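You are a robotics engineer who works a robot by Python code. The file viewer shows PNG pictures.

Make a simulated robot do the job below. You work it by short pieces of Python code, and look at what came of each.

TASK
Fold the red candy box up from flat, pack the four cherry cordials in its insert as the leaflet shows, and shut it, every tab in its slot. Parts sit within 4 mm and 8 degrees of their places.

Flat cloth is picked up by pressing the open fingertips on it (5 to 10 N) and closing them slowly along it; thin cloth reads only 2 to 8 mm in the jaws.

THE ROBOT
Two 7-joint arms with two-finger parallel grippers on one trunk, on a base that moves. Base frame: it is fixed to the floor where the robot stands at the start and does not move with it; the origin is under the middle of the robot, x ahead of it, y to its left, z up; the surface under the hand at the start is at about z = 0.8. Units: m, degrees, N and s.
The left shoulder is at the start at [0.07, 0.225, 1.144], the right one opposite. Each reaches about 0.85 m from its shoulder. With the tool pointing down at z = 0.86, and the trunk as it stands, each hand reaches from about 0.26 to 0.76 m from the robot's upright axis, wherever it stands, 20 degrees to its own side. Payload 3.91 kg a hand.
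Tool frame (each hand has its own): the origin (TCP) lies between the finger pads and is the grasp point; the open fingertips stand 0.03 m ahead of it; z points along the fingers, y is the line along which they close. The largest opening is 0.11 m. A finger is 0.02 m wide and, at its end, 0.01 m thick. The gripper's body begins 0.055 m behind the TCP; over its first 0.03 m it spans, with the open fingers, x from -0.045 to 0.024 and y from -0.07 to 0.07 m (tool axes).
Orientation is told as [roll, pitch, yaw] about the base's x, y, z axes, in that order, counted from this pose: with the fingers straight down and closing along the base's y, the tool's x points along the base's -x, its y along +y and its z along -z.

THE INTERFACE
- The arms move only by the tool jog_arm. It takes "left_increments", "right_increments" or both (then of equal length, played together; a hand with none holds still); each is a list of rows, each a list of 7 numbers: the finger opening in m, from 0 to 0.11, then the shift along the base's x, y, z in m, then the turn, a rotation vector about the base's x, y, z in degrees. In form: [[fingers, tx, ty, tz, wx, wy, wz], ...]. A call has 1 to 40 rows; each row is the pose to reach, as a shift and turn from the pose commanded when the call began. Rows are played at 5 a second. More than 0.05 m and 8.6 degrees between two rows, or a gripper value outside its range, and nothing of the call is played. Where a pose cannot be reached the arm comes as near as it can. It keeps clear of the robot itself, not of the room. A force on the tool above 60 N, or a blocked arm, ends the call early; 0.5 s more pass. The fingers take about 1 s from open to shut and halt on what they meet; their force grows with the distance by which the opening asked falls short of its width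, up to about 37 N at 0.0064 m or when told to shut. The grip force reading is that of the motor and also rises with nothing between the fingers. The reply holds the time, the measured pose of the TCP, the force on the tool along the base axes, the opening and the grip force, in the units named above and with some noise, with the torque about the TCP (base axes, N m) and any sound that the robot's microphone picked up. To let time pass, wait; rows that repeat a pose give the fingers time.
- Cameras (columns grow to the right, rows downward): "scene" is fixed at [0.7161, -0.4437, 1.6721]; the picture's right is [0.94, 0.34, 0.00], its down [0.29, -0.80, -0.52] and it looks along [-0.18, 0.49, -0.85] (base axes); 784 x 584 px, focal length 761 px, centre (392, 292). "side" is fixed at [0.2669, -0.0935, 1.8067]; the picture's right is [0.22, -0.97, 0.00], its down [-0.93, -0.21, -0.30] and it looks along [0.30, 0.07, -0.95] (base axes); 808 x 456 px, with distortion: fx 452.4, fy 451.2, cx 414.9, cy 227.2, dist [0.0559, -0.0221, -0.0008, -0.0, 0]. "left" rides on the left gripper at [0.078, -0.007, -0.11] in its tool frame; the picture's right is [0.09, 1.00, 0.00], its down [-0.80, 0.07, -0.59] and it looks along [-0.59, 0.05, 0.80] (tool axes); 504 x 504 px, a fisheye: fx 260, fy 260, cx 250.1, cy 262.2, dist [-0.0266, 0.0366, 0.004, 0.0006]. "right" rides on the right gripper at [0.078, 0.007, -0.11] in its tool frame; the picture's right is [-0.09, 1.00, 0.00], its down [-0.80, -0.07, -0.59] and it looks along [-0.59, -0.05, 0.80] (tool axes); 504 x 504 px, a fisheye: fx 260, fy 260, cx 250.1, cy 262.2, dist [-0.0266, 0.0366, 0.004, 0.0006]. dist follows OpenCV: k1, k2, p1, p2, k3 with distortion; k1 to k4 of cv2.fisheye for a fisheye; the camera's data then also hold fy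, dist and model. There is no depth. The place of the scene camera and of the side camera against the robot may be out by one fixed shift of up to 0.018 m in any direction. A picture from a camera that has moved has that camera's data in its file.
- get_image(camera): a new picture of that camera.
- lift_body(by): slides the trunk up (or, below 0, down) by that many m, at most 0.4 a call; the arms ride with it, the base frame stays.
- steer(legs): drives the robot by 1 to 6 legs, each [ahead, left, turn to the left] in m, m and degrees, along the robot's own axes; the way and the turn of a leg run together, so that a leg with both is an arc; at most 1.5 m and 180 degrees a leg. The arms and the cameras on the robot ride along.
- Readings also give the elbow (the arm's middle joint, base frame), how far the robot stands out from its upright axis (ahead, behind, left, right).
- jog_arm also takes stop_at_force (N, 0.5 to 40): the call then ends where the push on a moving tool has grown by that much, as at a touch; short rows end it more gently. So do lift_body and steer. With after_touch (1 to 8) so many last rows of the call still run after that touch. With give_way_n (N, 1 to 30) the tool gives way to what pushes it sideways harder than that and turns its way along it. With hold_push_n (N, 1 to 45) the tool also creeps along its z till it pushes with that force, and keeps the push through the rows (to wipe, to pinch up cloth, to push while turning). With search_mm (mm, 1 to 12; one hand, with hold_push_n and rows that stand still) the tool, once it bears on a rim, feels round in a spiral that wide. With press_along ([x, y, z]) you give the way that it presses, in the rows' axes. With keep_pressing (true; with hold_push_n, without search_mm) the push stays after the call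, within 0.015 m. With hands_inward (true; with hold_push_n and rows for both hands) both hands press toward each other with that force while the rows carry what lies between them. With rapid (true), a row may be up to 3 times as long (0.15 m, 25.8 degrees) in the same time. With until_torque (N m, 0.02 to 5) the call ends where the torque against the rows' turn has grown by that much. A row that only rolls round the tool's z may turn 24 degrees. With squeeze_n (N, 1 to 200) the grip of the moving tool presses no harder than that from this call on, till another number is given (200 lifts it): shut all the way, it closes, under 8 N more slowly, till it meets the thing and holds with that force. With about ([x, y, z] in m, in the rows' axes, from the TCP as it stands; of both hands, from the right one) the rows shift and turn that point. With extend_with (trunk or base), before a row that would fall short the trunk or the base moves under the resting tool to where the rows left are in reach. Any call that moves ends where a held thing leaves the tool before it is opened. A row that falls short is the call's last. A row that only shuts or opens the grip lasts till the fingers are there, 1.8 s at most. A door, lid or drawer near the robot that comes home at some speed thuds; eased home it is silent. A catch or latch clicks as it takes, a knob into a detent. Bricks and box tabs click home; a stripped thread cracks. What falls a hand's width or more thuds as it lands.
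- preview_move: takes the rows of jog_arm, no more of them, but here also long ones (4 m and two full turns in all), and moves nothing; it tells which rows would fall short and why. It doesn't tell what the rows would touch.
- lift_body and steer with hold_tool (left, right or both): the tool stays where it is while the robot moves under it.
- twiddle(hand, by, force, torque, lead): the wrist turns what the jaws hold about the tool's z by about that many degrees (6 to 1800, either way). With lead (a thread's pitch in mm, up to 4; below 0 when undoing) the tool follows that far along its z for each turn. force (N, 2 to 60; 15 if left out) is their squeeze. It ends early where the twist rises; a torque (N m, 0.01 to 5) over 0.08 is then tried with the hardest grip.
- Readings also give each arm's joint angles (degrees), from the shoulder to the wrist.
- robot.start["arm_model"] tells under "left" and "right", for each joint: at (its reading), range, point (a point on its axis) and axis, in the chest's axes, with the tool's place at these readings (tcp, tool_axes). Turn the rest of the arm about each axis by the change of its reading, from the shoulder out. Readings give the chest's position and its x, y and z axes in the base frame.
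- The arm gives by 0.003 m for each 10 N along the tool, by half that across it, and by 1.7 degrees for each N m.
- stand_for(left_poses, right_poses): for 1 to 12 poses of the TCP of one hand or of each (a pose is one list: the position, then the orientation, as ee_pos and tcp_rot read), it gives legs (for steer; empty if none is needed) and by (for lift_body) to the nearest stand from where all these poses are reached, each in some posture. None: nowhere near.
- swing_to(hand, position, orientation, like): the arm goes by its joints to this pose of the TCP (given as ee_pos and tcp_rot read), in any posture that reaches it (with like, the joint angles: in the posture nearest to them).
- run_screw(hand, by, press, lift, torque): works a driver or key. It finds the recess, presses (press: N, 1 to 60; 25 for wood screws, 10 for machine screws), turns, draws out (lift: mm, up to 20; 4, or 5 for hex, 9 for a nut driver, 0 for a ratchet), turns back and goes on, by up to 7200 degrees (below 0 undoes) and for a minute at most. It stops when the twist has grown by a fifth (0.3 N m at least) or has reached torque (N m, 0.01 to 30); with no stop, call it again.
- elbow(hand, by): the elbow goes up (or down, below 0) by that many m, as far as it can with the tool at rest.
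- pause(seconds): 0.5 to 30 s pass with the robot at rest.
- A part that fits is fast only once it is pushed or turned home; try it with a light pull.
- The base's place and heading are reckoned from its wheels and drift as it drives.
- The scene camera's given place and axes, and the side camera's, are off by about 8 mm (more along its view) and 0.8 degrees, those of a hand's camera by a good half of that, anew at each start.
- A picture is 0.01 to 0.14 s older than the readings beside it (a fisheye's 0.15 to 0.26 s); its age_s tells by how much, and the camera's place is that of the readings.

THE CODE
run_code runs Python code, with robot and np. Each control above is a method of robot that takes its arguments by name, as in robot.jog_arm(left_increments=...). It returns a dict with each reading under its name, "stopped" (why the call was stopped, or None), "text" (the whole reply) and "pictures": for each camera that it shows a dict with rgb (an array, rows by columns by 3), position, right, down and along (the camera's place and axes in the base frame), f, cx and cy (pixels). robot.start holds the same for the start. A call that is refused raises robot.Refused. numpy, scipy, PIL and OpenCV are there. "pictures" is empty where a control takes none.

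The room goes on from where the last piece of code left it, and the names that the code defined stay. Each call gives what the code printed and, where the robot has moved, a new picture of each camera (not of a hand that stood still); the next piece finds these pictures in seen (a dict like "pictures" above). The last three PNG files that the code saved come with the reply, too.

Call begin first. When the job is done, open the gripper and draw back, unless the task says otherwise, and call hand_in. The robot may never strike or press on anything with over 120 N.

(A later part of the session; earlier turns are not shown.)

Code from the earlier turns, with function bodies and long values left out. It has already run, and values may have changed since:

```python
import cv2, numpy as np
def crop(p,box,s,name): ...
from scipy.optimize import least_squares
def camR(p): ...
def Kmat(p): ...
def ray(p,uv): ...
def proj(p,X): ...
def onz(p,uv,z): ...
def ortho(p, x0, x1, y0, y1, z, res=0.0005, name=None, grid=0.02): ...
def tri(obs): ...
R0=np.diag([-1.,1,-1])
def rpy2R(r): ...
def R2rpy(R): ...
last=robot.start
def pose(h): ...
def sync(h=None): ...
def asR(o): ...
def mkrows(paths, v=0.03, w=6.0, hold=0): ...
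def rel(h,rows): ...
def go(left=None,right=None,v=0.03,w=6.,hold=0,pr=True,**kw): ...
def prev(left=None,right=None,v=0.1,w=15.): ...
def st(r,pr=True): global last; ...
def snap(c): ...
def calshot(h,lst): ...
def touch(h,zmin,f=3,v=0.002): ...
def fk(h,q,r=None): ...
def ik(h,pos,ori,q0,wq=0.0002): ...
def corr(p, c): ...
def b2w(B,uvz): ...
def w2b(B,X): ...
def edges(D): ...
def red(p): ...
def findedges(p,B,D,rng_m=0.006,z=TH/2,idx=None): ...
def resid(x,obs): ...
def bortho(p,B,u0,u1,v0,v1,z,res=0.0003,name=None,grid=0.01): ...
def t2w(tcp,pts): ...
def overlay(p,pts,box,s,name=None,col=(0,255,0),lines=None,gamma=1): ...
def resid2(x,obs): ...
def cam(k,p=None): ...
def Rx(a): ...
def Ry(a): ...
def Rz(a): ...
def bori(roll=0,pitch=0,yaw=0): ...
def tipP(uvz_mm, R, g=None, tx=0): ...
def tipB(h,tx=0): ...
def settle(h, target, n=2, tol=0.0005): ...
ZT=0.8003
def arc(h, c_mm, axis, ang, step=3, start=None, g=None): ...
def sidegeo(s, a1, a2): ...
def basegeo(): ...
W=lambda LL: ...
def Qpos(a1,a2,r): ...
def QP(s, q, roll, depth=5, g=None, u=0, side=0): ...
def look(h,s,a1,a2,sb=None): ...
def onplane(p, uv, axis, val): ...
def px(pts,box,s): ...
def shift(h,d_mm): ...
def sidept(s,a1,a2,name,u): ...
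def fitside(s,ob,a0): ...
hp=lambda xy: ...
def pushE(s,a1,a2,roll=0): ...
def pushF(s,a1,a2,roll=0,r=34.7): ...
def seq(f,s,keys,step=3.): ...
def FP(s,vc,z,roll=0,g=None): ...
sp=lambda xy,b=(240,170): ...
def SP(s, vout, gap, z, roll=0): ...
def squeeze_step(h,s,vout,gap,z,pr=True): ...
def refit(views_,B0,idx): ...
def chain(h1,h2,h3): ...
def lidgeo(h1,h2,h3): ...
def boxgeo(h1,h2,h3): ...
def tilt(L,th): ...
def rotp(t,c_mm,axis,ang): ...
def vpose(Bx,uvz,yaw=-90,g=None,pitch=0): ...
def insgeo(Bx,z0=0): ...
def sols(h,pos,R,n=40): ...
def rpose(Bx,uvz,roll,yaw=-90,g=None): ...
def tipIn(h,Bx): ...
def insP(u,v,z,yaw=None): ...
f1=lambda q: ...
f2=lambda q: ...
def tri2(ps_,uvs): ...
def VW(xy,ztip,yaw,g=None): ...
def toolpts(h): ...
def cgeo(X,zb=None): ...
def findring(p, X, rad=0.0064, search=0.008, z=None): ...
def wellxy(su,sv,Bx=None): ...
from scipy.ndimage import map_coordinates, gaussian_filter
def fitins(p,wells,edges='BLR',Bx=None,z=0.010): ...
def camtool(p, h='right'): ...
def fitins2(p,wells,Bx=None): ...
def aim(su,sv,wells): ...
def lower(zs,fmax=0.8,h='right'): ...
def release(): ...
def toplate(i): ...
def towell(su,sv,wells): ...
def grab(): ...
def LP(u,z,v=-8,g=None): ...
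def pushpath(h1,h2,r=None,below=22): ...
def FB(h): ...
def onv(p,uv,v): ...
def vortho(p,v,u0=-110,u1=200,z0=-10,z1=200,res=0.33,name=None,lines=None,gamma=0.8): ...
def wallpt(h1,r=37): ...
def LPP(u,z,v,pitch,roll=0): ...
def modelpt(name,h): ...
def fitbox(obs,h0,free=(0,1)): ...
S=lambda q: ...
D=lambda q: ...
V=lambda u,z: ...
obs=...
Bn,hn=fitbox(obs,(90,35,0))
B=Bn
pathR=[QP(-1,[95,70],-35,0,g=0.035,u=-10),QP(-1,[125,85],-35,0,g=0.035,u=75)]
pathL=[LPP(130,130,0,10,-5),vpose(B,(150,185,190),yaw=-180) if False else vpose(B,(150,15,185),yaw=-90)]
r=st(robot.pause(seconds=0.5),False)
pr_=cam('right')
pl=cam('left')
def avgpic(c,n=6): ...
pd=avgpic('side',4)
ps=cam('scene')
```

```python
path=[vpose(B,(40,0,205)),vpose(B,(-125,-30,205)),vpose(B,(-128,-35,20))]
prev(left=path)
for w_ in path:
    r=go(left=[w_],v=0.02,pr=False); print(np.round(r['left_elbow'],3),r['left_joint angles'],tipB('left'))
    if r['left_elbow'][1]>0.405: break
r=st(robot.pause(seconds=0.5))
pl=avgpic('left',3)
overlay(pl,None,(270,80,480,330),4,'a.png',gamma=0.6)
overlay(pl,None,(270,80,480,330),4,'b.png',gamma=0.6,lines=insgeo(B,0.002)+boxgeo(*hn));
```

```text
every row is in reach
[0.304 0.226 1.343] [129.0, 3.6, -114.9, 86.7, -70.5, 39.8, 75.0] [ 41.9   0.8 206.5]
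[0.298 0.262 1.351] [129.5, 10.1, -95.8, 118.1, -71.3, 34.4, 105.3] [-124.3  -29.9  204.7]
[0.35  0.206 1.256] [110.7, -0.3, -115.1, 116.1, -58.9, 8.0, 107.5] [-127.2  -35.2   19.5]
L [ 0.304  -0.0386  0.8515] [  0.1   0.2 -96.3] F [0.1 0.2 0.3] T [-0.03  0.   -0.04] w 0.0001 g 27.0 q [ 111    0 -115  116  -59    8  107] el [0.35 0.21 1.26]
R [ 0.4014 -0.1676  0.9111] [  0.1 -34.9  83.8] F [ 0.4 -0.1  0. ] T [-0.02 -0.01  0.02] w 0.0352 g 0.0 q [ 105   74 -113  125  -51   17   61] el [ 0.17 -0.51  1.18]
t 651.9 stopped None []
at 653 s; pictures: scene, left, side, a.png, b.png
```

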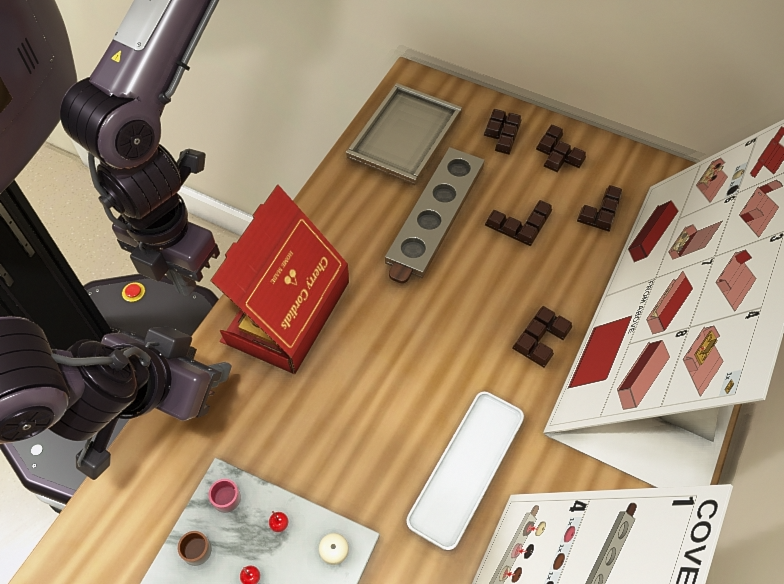

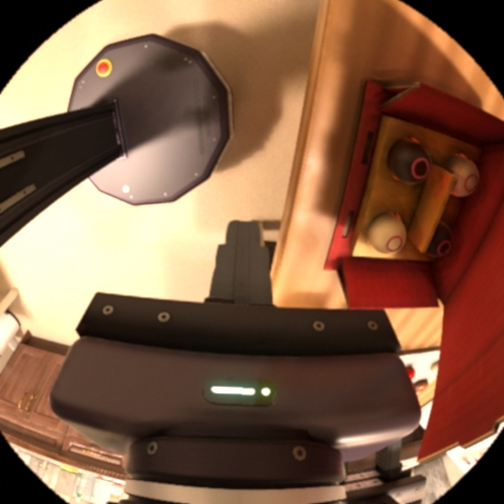

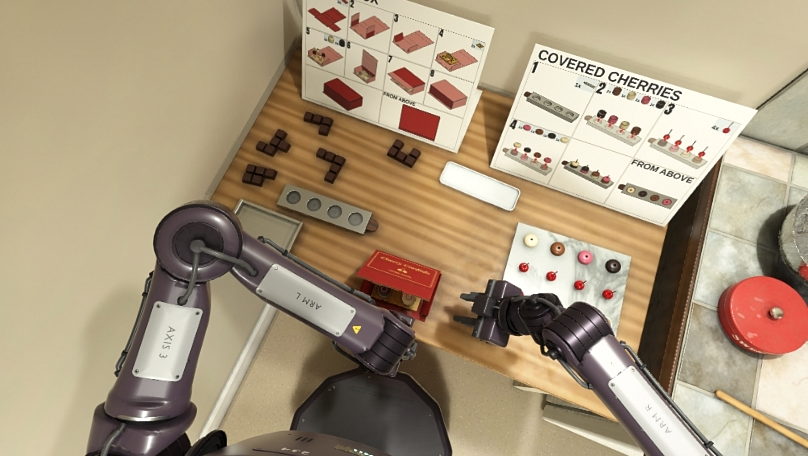

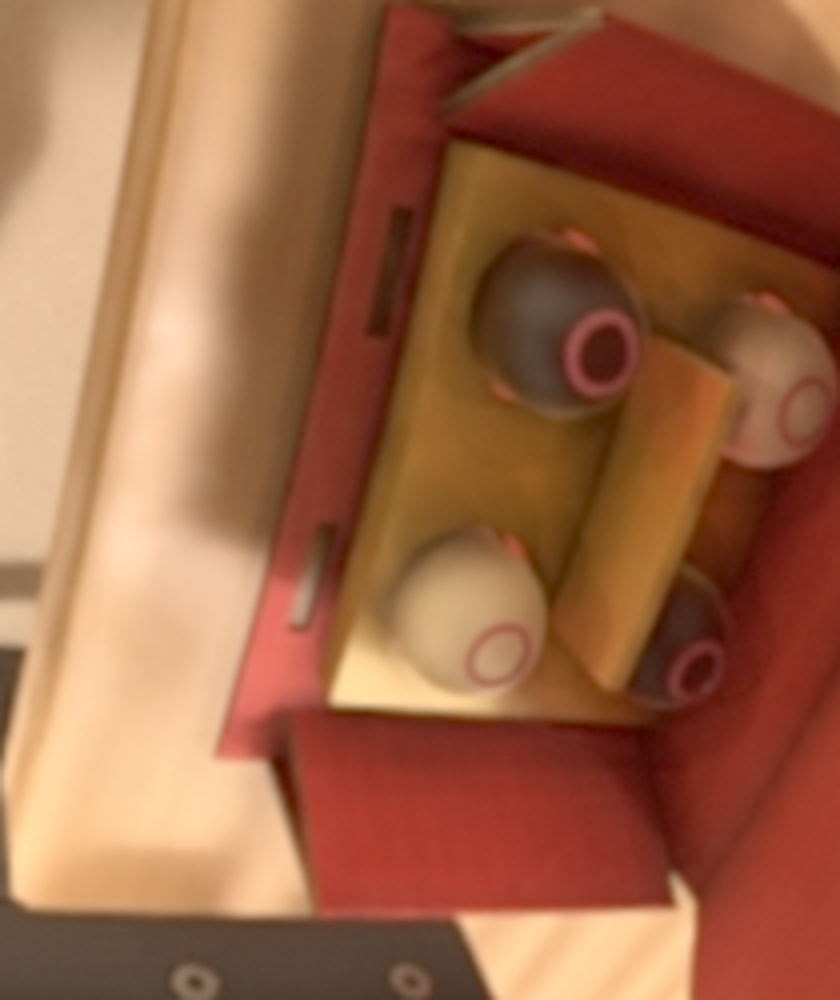

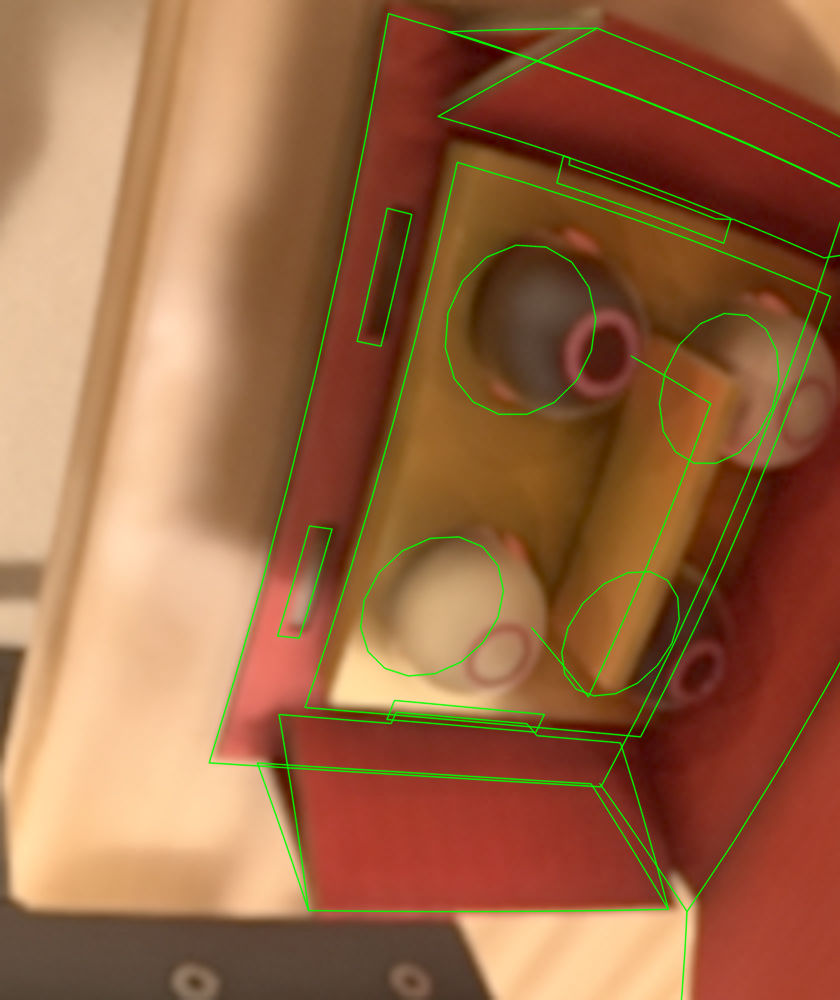

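```python
pg=dict(pl); pg['rgb']=(255*(pl['rgb']/255.)**0.6).astype(np.uint8)
bortho(pg,B,-0.065,0.0,-0.085,0.085,0.002,0.00012,'a.png',grid=0.005)
bortho(pg,B,-0.065,0.03,-0.085,0.085,0.010,0.00012,'b.png',grid=0.005)
overlay(pl,None,(360,120,490,270),7,'c.png',gamma=0.7);
for su,sv in[(-1,1),(-1,-1),(1,1),(1,-1)]:
    X,s=findring(pl,wellxy(su,sv),z=ZT+0.0313,search=0.008); print(np.round(w2b(B,X)[0]*1000,1),s)
```

```text
[-22.7  31.1  31.3] 0.7513636350631714
[-21.4 -24.8  31.3] 0.6312325596809387
[27.  32.1 31.3] 0.36561498045921326
[ 28.7 -22.5  31.3] 0.5652276277542114
at 653 s; pictures: a.png, b.png, c.png
```

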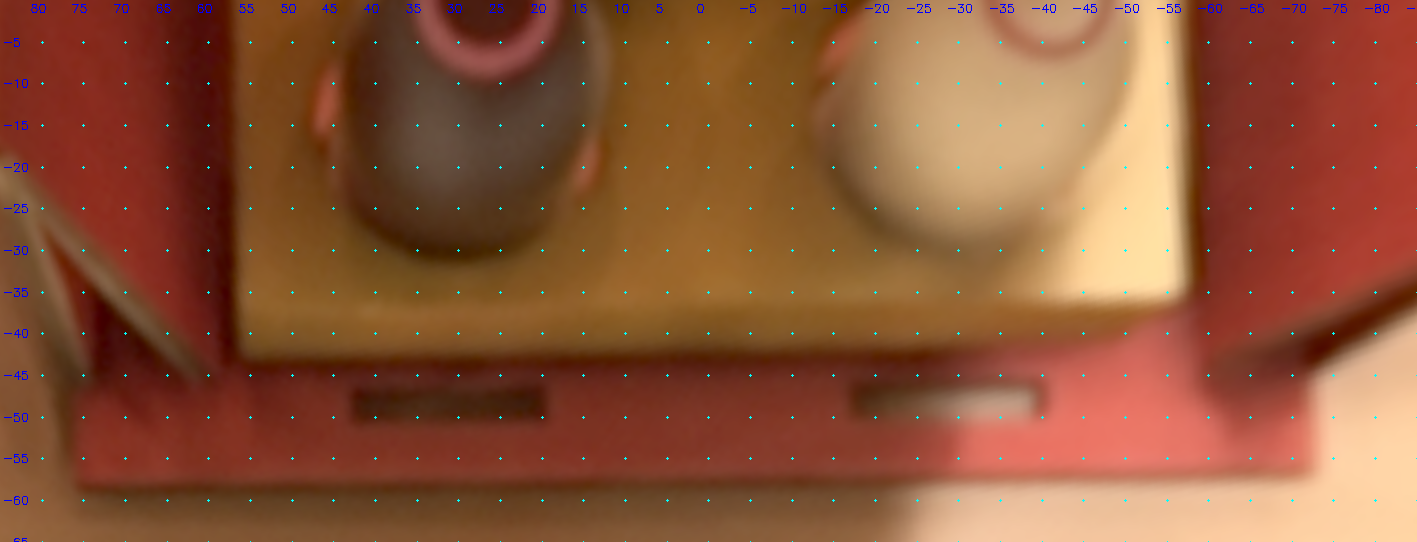

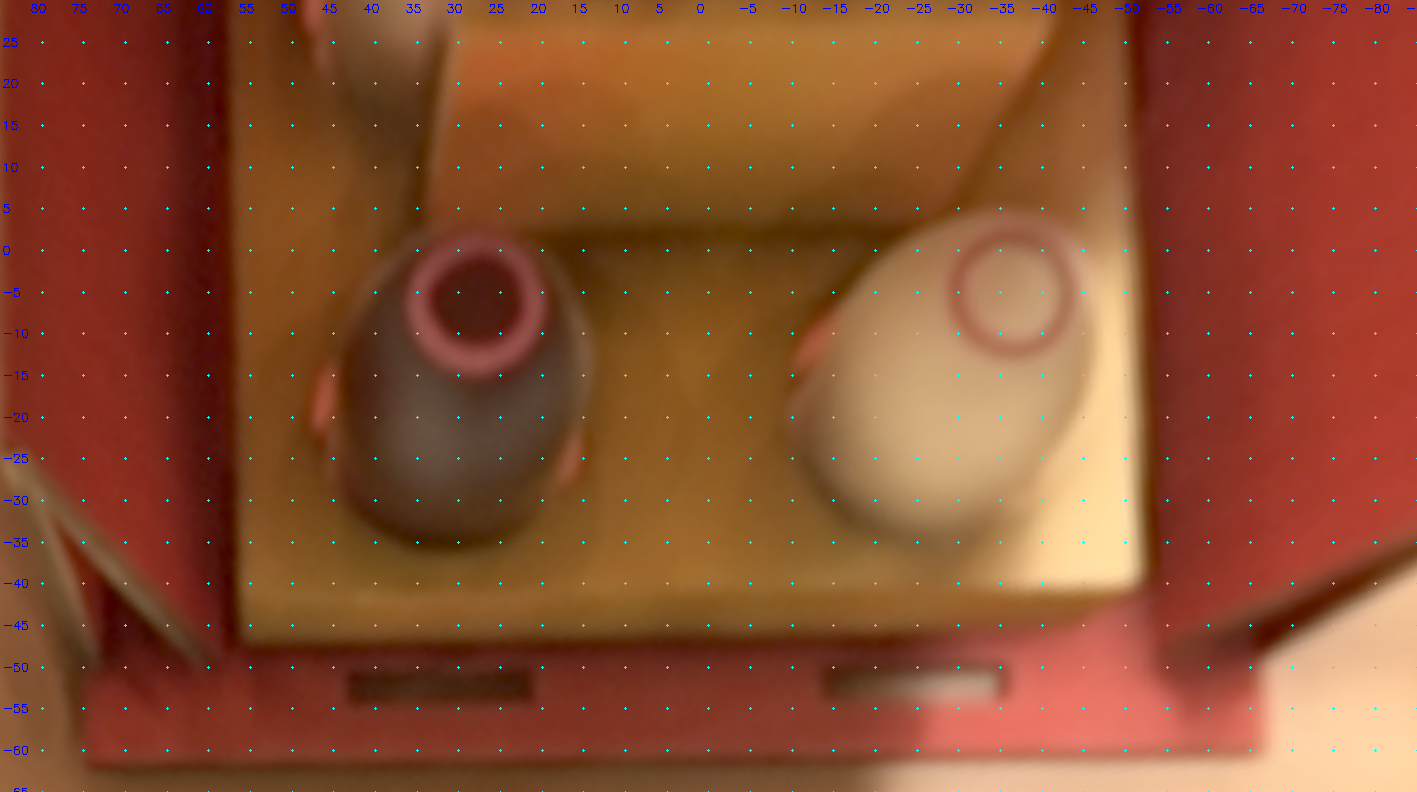

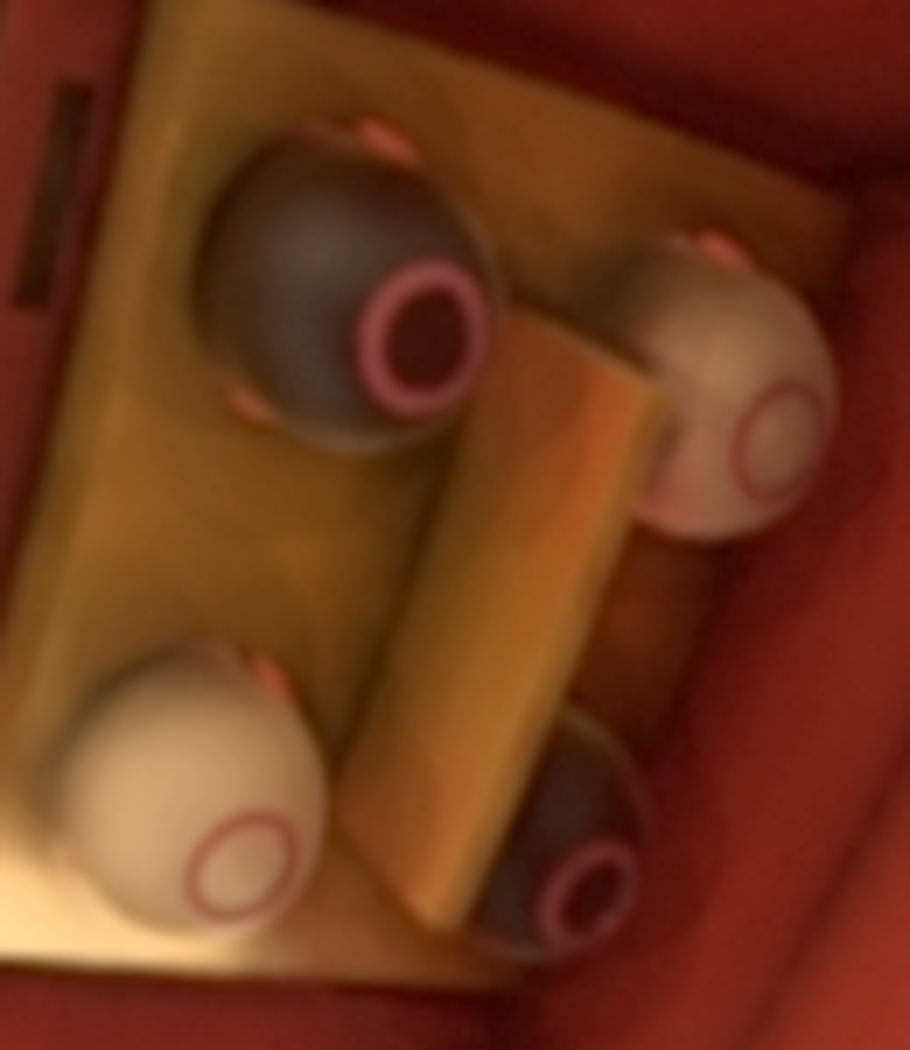

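```python
for h in('left','right'):
  for yaw,pitch in[(0,-45),(180,-55)]:
    p,R,_=vpose(B,(3,2,30),yaw=yaw,pitch=pitch)
    print(h,yaw,pitch,np.round(p,3))
    S_=sols(h,p,R,24)
    for q,e in S_[::max(1,len(S_)//7)]: print('  ',np.round(q).astype(int),np.round(e,2))
```

```text
left 0 -45 [ 0.417 -0.015  0.852]
   [ 126  -23 -136  120  -51  -30 -139] [0.29 0.09 1.31]
   [  50   23 -102  119   64  -90   33] [0.28 0.33 0.98]
   [ 41  30 -83 122   8 -87  72] [0.25 0.36 0.96]
   [ 37  29 -75 122 -17 -88  89] [0.24 0.35 0.95]
   [ 34  26 -68 121 -37 -88 103] [0.23 0.34 0.94]
   [ 32  22 -62 119 -60 -90 119] [0.23 0.32 0.92]
   [ -8 -11 -53 117  78 -48 -49] [0.04 0.15 0.87]
   [-13 -15 -50 117  75 -45 -51] [0.02 0.13 0.88]
left 180 -55 [ 0.413 -0.014  0.848]
   [  70   22 -123  120   46  -89 -109] [0.33 0.32 1.06]
   [  67   27 -112  122   10  -87  -84] [0.32 0.35 1.05]
   [ 57  26 -92 120 -48 -89 -44] [0.3  0.34 1.01]
   [ 52  22 -86 118 -68 -90 -30] [0.29 0.32 0.99]
   [ 49  20 -81 116 -81 -92 -22] [0.29 0.31 0.97]
   [ 47  19 -80 116 -84 -93 -20] [0.28 0.31 0.97]
   [-34 -23 -42 121  43 -27 133] [-0.07  0.09  0.93]
   [-34 -23 -42 121  43 -27 133] [-0.07  0.09  0.93]
right 0 -45 [ 0.417 -0.015  0.852]
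   [ 124  -23 -134  119  -62  -24 -126] [ 0.3  -0.09  1.3 ]
   [  73   15 -124  116   84 -108   44] [ 0.35 -0.29  1.06]
   [ 105   -7 -124  116  -82  -36 -135] [ 0.36 -0.17  1.23]
   [ 103   -6 -122  116  -84  -38 -136] [ 0.36 -0.18  1.22]
   [  58   26 -106  120   47  -99   62] [ 0.3  -0.34  1.01]
   [ 44  30 -86 122   7 -97  84] [ 0.26 -0.36  0.97]
   [ 42  30 -83 122   2 -97  87] [ 0.25 -0.36  0.96]
   [-18 -23 -47 117  77 -33 -51] [-0.  -0.1  0.9]
   [-18 -23 -47 117  76 -33 -51] [-0.   -0.09  0.9 ]
right 180 -55 [ 0.413 -0.014  0.848]
   [  59   28 -102  122   -4  -98  -71] [ 0.3  -0.35  1.02]
   [  44   26  -82  120  -44 -101  -49] [ 0.26 -0.34  0.96]
   [  42   25  -79  119  -49 -102  -46] [ 0.26 -0.34  0.96]
   [  39   24  -75  118  -58 -103  -42] [ 0.25 -0.33  0.94]
   [  37   23  -73  118  -61 -103  -40] [ 0.25 -0.32  0.94]
   [  30   18  -64  116  -78 -108  -33] [ 0.22 -0.3   0.91]
   [ -5  -2 -61 115  84 -35 149] [ 0.05 -0.2   0.86]
   [ -5  -2 -61 115  84 -35 149] [ 0.05 -0.2   0.86]
   [  26   16  -61  115  -84 -110  -31] [ 0.21 -0.29  0.9 ]
   [-21 -14 -50 117  67 -25 143] [-0.02 -0.14  0.89]
   [-27 -19 -47 118  61 -21 140] [-0.04 -0.11  0.91]
   [-31 -23 -45 118  56 -19 137] [-0.06 -0.1   0.92]
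at 653 s; pictures: none, as the robot has not moved
```

```python
for q in[(327,20),(315,100),(296,180),(279,250),(272,290)]: print(np.round(w2b(B,onz(pl,np.array(q,float),ZT))[0]*1000,1))
def RF(u,v,z,th=25,g=0.11):
    R=Rz(B[2])@Ry(-th)@Rz(-90)@R0
    return (b2w(B,np.array([u,v,z])/1000.)[0]-R@np.array([0,0.060,0.03]),R,g)
def rft():
    p,R=pose('left'); return np.round(w2b(B,p+R@np.array([0,last['left_grip_width']/2+0.005,0.03]))[0]*1000,1)
pre=[vpose(B,(-135,10,60),g=0.06),RF(-65,47,55),RF(-6,47,45),RF(4,47,23)]
rr=prev(left=pre+[RF(4,38,23),RF(-6,42,48),RF(3,0,48,28),RF(14,0,26,28)])
overlay(pl,None,(200,0,400,320),3,'a.png',lines=[b2w(B,[(-0.085,0.12,0),(-0.085,-0.1,0)]),b2w(B,[(-0.095,0.12,0),(-0.095,-0.1,0)])]);
```

```text
[-88.3 108.5   0. ]
[-89.   55.5   0. ]
[-93.3  -0.4   0. ]
[-96.9 -58.4   0. ]
[ -96.6 -101.     0. ]
every row is in reach
at 653 s; pictures: scene, side, a.png
```

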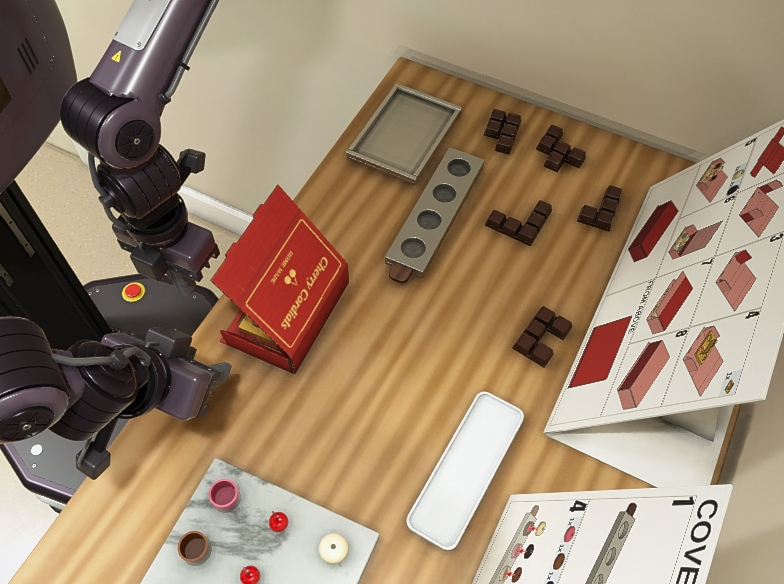

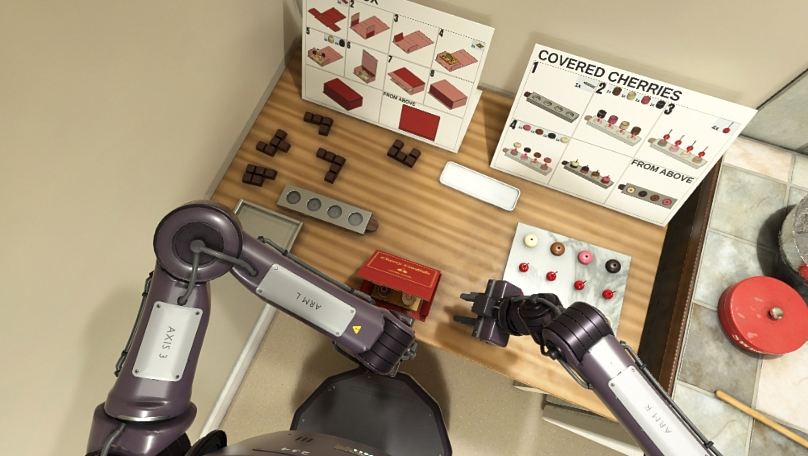

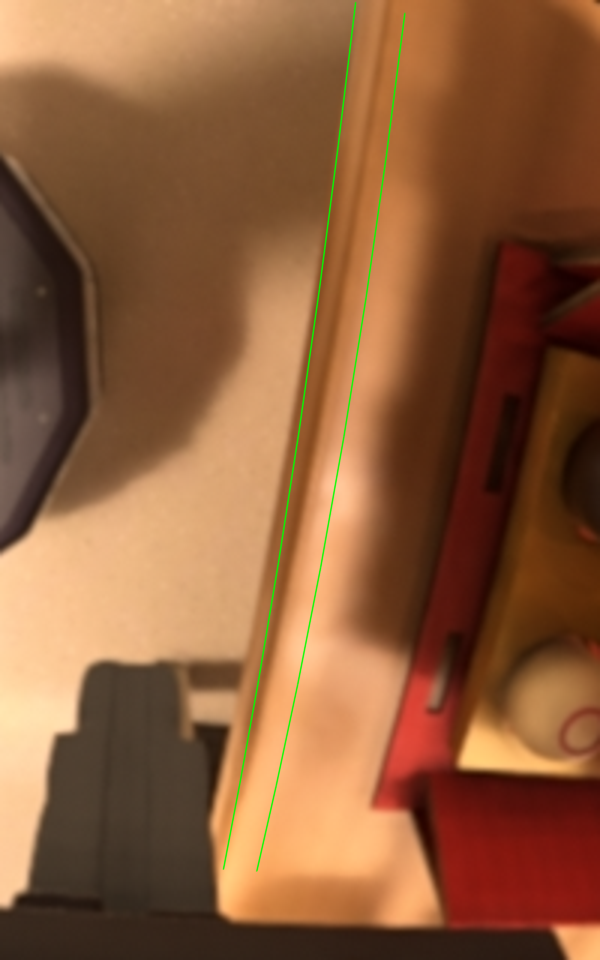

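```python
r=go(right=[QP(-1,[85,62],-35,0,g=0.035,u=-14),QP(-1,[76,52],-35,0,g=0.035,u=-14)],v=0.01,hold=1,pr=False)
z=52
for z in(48,46.5,45.5,44.7,44,43.3,42.6,42,41.4):
    r=go(right=[QP(-1,[76,z],-35,0,g=0.035,u=-14)],v=0.002,hold=2,pr=False); f=FB('right'); print(z,tipB('right'),f)
    if f[2]>4.5: break
for w_ in pre[:2]:
    r=go(left=[w_],v=0.012,w=4,pr=False); print(np.round(r['left_elbow'],3),r['left_joint angles'],rft())
r=go(left=[RF(-30,47,47)],v=0.008,hold=2); print(rft())
pl=cam('left'); overlay(pl,None,(200,80,504,330),3.2,'a.png',gamma=0.6,lines=insgeo(B,0.002))
ps0=cam('scene')
```

```text
48 [-13.  -76.   47.6] [-0.4 -0.3 -0.7]
46.5 [-12.9 -75.6  46.8] [-0.4  0.1 -0.4]
45.5 [-11.7 -75.9  45.3] [0.1 0.  0. ]
44.7 [-11.8 -76.4  45. ] [ 0.6 -0.3  0.5]
44 [-12.  -76.6  44.9] [ 0.9 -0.   1.6]
43.3 [-13.4 -75.6  44.6] [0.6 0.4 4. ]
42.6 [-13.5 -75.5  44.6] [-0.8 -0.3  4.8]
[0.338 0.261 1.286] [115.9, 10.5, -112.7, 125.9, -61.0, 10.4, 106.6] [-101.2    9.8   61.7]
[0.342 0.221 1.287] [116.3, 2.3, -121.9, 138.3, -64.0, -24.0, 124.0] [-64.5  46.9  56.2]
L [0.3436 0.0388 0.8507] [ 24.7  -0.1 -96.5] F [-0.  -0.4 -0.4] T [ 0.   -0.02 -0.04] w 0.1101 g 0.0 q [ 115    6 -125  132  -60  -24  114] el [0.34 0.24 1.28]
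R [ 0.4109 -0.1093  0.8693] [  0.2 -34.9  83.2] F [-0.5 -0.6  4.3] T [0.09 0.1  0.03] w 0.0356 g 0.0 q [  97   62 -114  121  -42    9   66] el [ 0.23 -0.48  1.17]
t 664.8 stopped None ["left joints allow a turn about the tool's z of: [170.0, -60.0]"]
[-29.8  46.7  48.2]
at 665 s; pictures: scene, right, left, side, a.png
```

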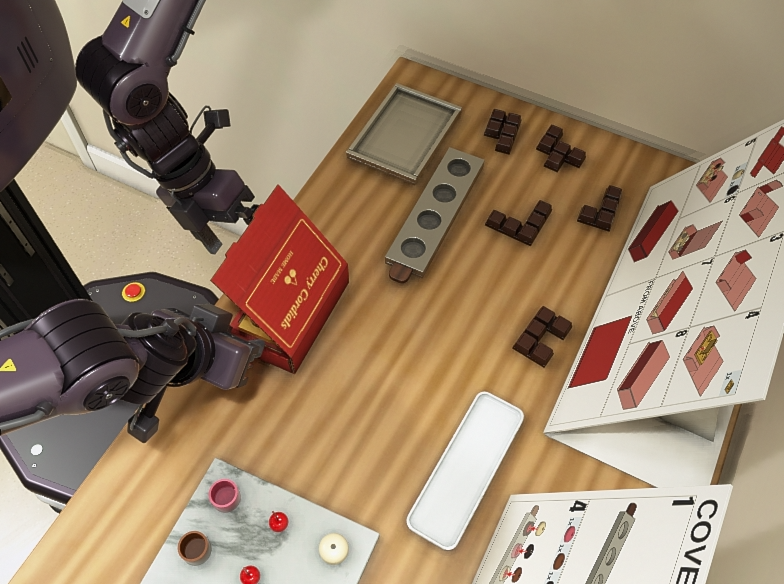

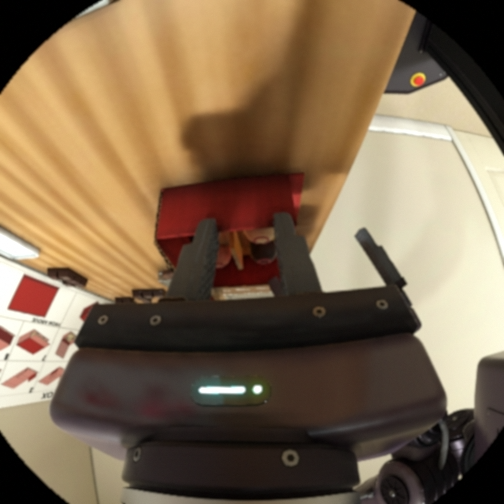

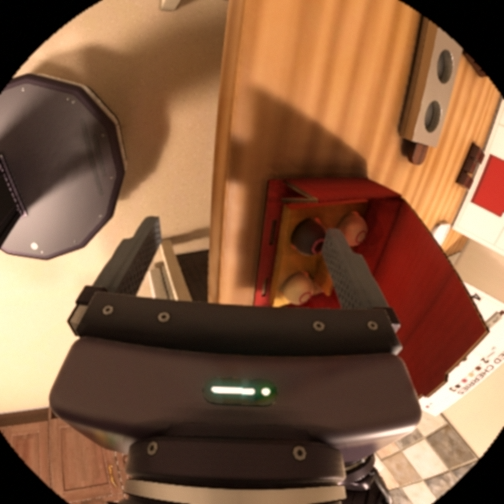

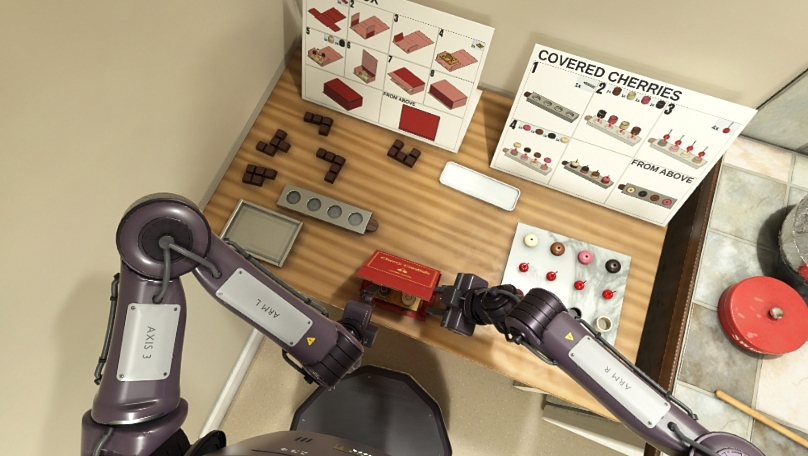

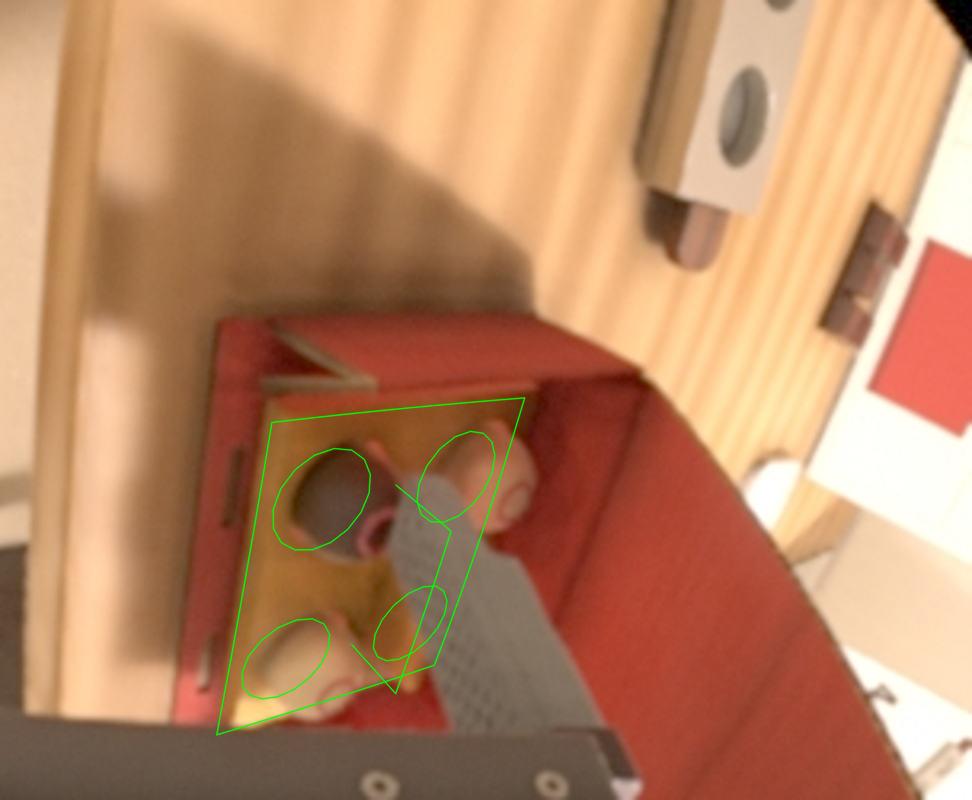

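```python
r=go(left=[RF(-6,47,45)],v=0.005,hold=1,pr=False); print(rft(),FB('left'))
for q in[(-2,47,36),(1.5,47,29),(4,47,24)]:
    r=go(left=[RF(*q)],v=0.003,hold=2,pr=False); f=FB('left'); print(rft(),f,FB('right'))
    if np.linalg.norm(f)>1.3: break
pl=cam('left'); overlay(pl,None,(220,130,440,330),4.5,'a.png',gamma=0.6)
pr_=cam('right'); overlay(pr_,None,(190,200,330,310),7,'b.png',gamma=0.6)
ps0=avgpic('scene',3); overlay(ps0,None,(210,290,310,380),10,'c.png',gamma=0.55,lines=insgeo(B,0.002)+W(basegeo()));
```

```text
[-6.4 48.2 45. ] [0.3 0.  0.6]
[-2.4 47.8 36.2] [0.1 0.2 0.2] [-0.4 -0.9  4.6]
[ 2.4 47.7 30.5] [ 0.5  0.  -0.4] [-0.3 -0.9  4.1]
[ 2.4 48.1 24.2] [-0.2 -0.2  0.3] [-1.1 -0.6  4.9]
at 670 s; pictures: scene, left, side, a.png, b.png, c.png
```

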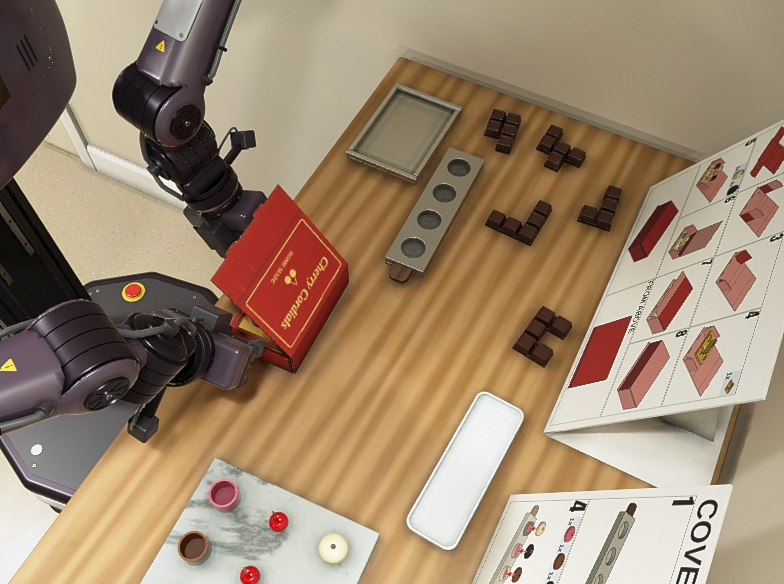

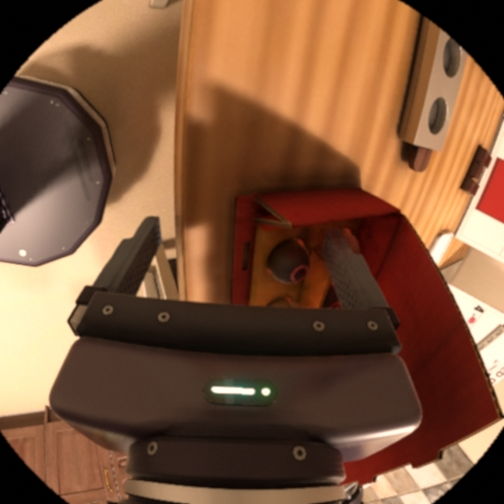

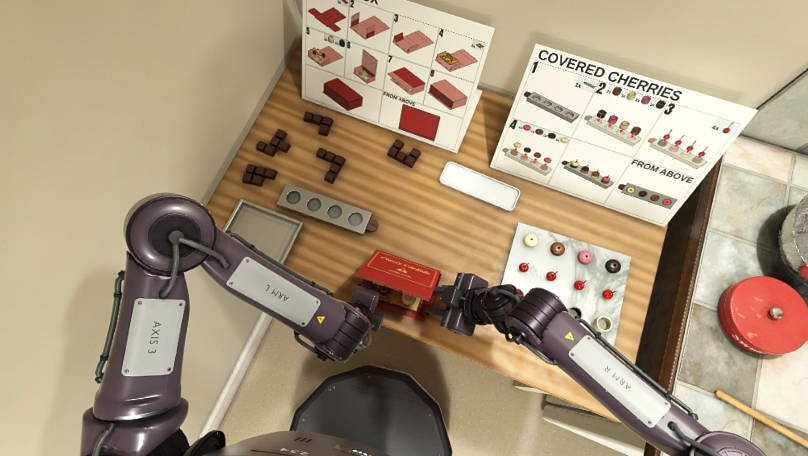

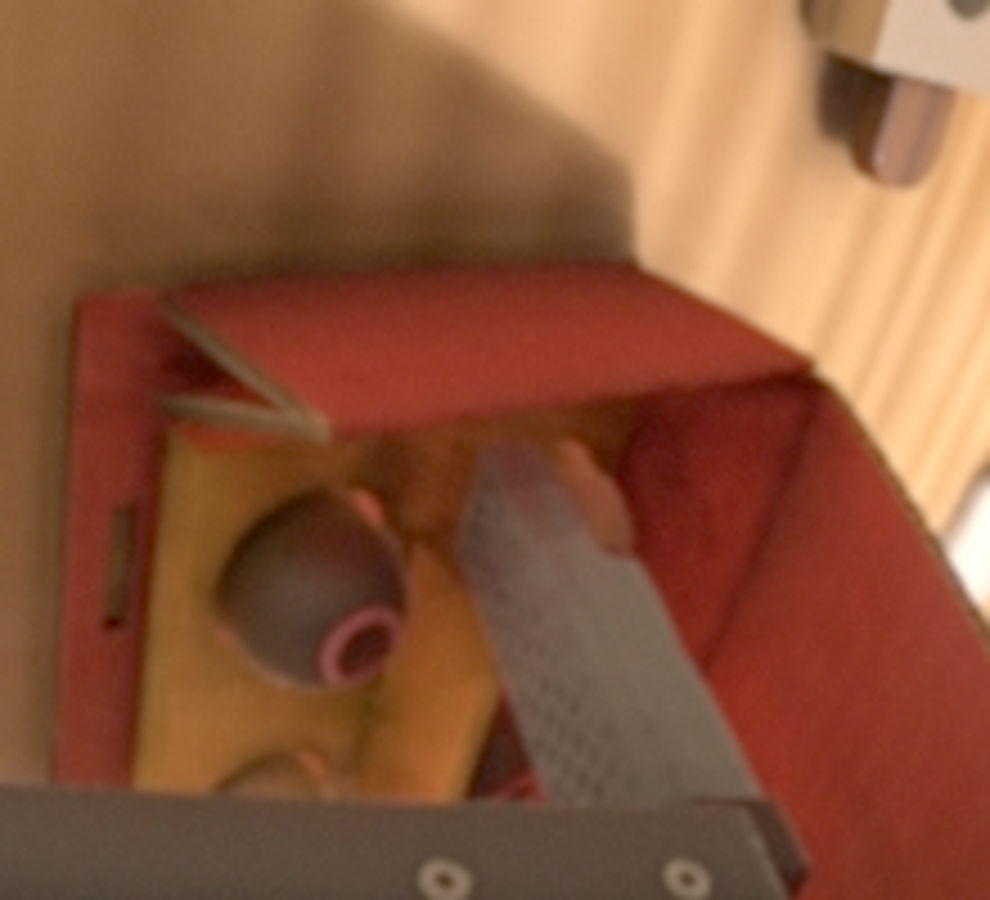

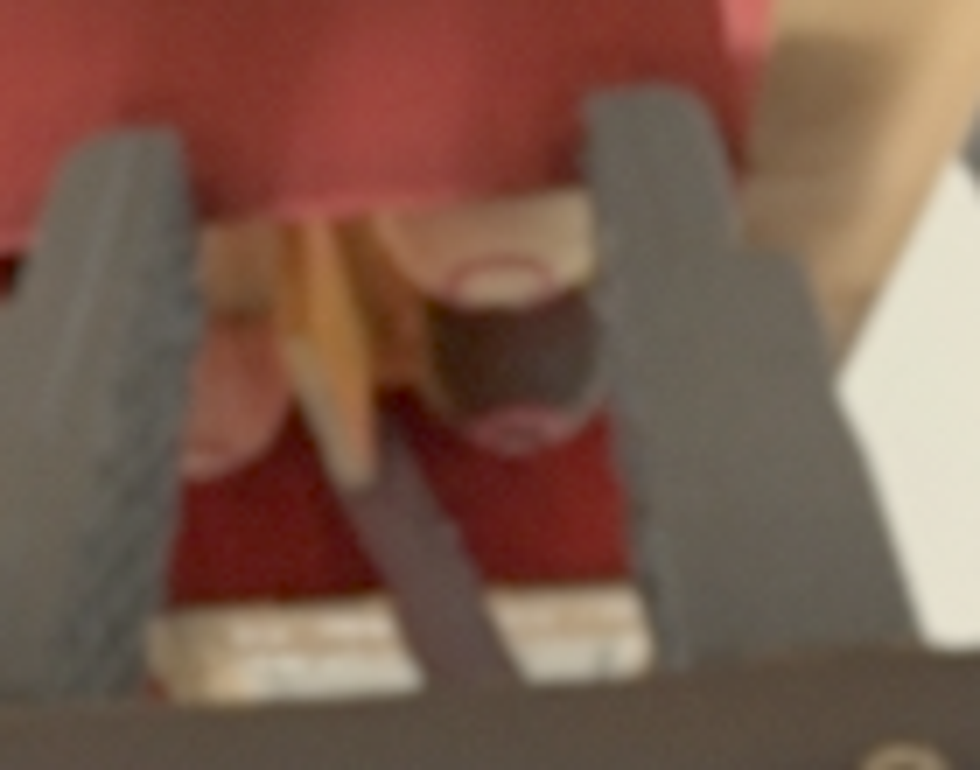

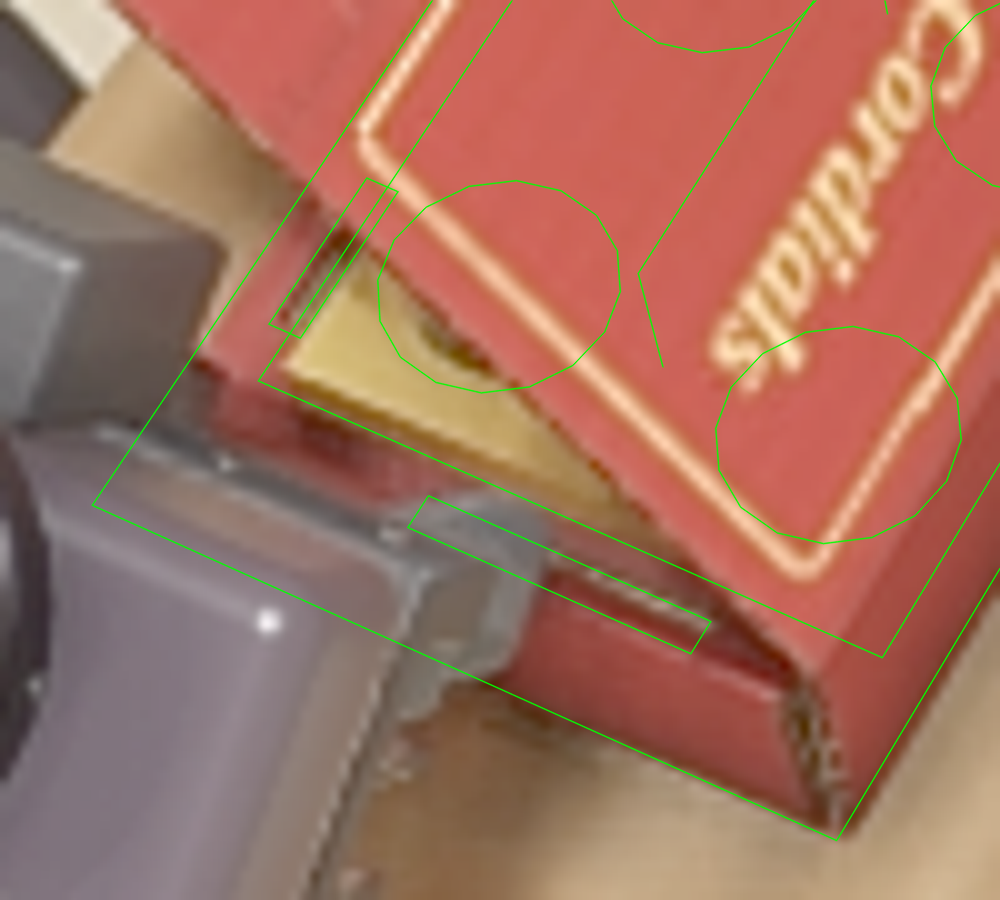

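```python
def insedge(p):
    G=p['rgb'][...,1].astype(float)
    def prof(P): uv=proj(p,b2w(B,P/1000.)); return map_coordinates(G,[uv[:,1],uv[:,0]],order=3)
    vs=np.arange(-60,-44,0.1); pv=np.mean([prof(np.c_[np.full(len(vs),u),vs,np.full(len(vs),10)]) for u in np.arange(-38,-24,1.)],0)
    us=np.arange(-48,-34,0.1); pu=np.mean([prof(np.c_[us,np.full(len(us),v),np.full(len(us),10)]) for v in np.arange(-46,-39,1.)],0)
    def half(x,y):
        y=gaussian_filter(y,4); hi=y.max(); k=y.argmax(); lo=y[:k].min(); t=lo+0.65*(hi-lo); i=np.where(y[:k]<t)[0][-1]; return round(x[i],1)
    return half(us,pu),half(vs,pv)
e0=insedge(ps0); print('start',e0,insedge(cam('scene')))
for v in np.arange(44,35.5,-0.8):
    r=go(left=[RF(4.5,v,24)],v=0.001,hold=2,pr=False); e=insedge(cam('scene')); print(round(v,1),rft(),FB('left'),e)
    if e0[1]-e[1]>=2.0 or np.linalg.norm(FB('left'))>2.5: break
ps=cam('scene'); overlay(ps,None,(210,290,310,380),10,'c.png',gamma=0.55,lines=insgeo(B,0.002)+W(basegeo()))
pl=cam('left'); overlay(pl,None,(220,130,440,330),4.5,'a.png',gamma=0.6);
```

```text
start (np.float64(-43.2), np.float64(-49.7)) (np.float64(-43.2), np.float64(-49.7))
44.0 [ 3.2 44.2 24.5] [ 0.  -0.  -0.2] (np.float64(-43.2), np.float64(-49.7))
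43.2 [ 3.9 41.9 24.4] [-0.1  0.1 -0.3] (np.float64(-43.2), np.float64(-49.6))
42.4 [ 4.8 42.4 24.3] [0.5 0.4 0.4] (np.float64(-43.2), np.float64(-50.4))
41.6 [ 4.2 41.8 24.4] [0.2 0.8 0.6] (np.float64(-43.2), np.float64(-51.4))
40.8 [ 3.7 41.5 24.6] [-0.1  0.2  0.2] (np.float64(-43.3), np.float64(-51.8))
at 675 s; pictures: scene, left, side, c.png, a.png
```

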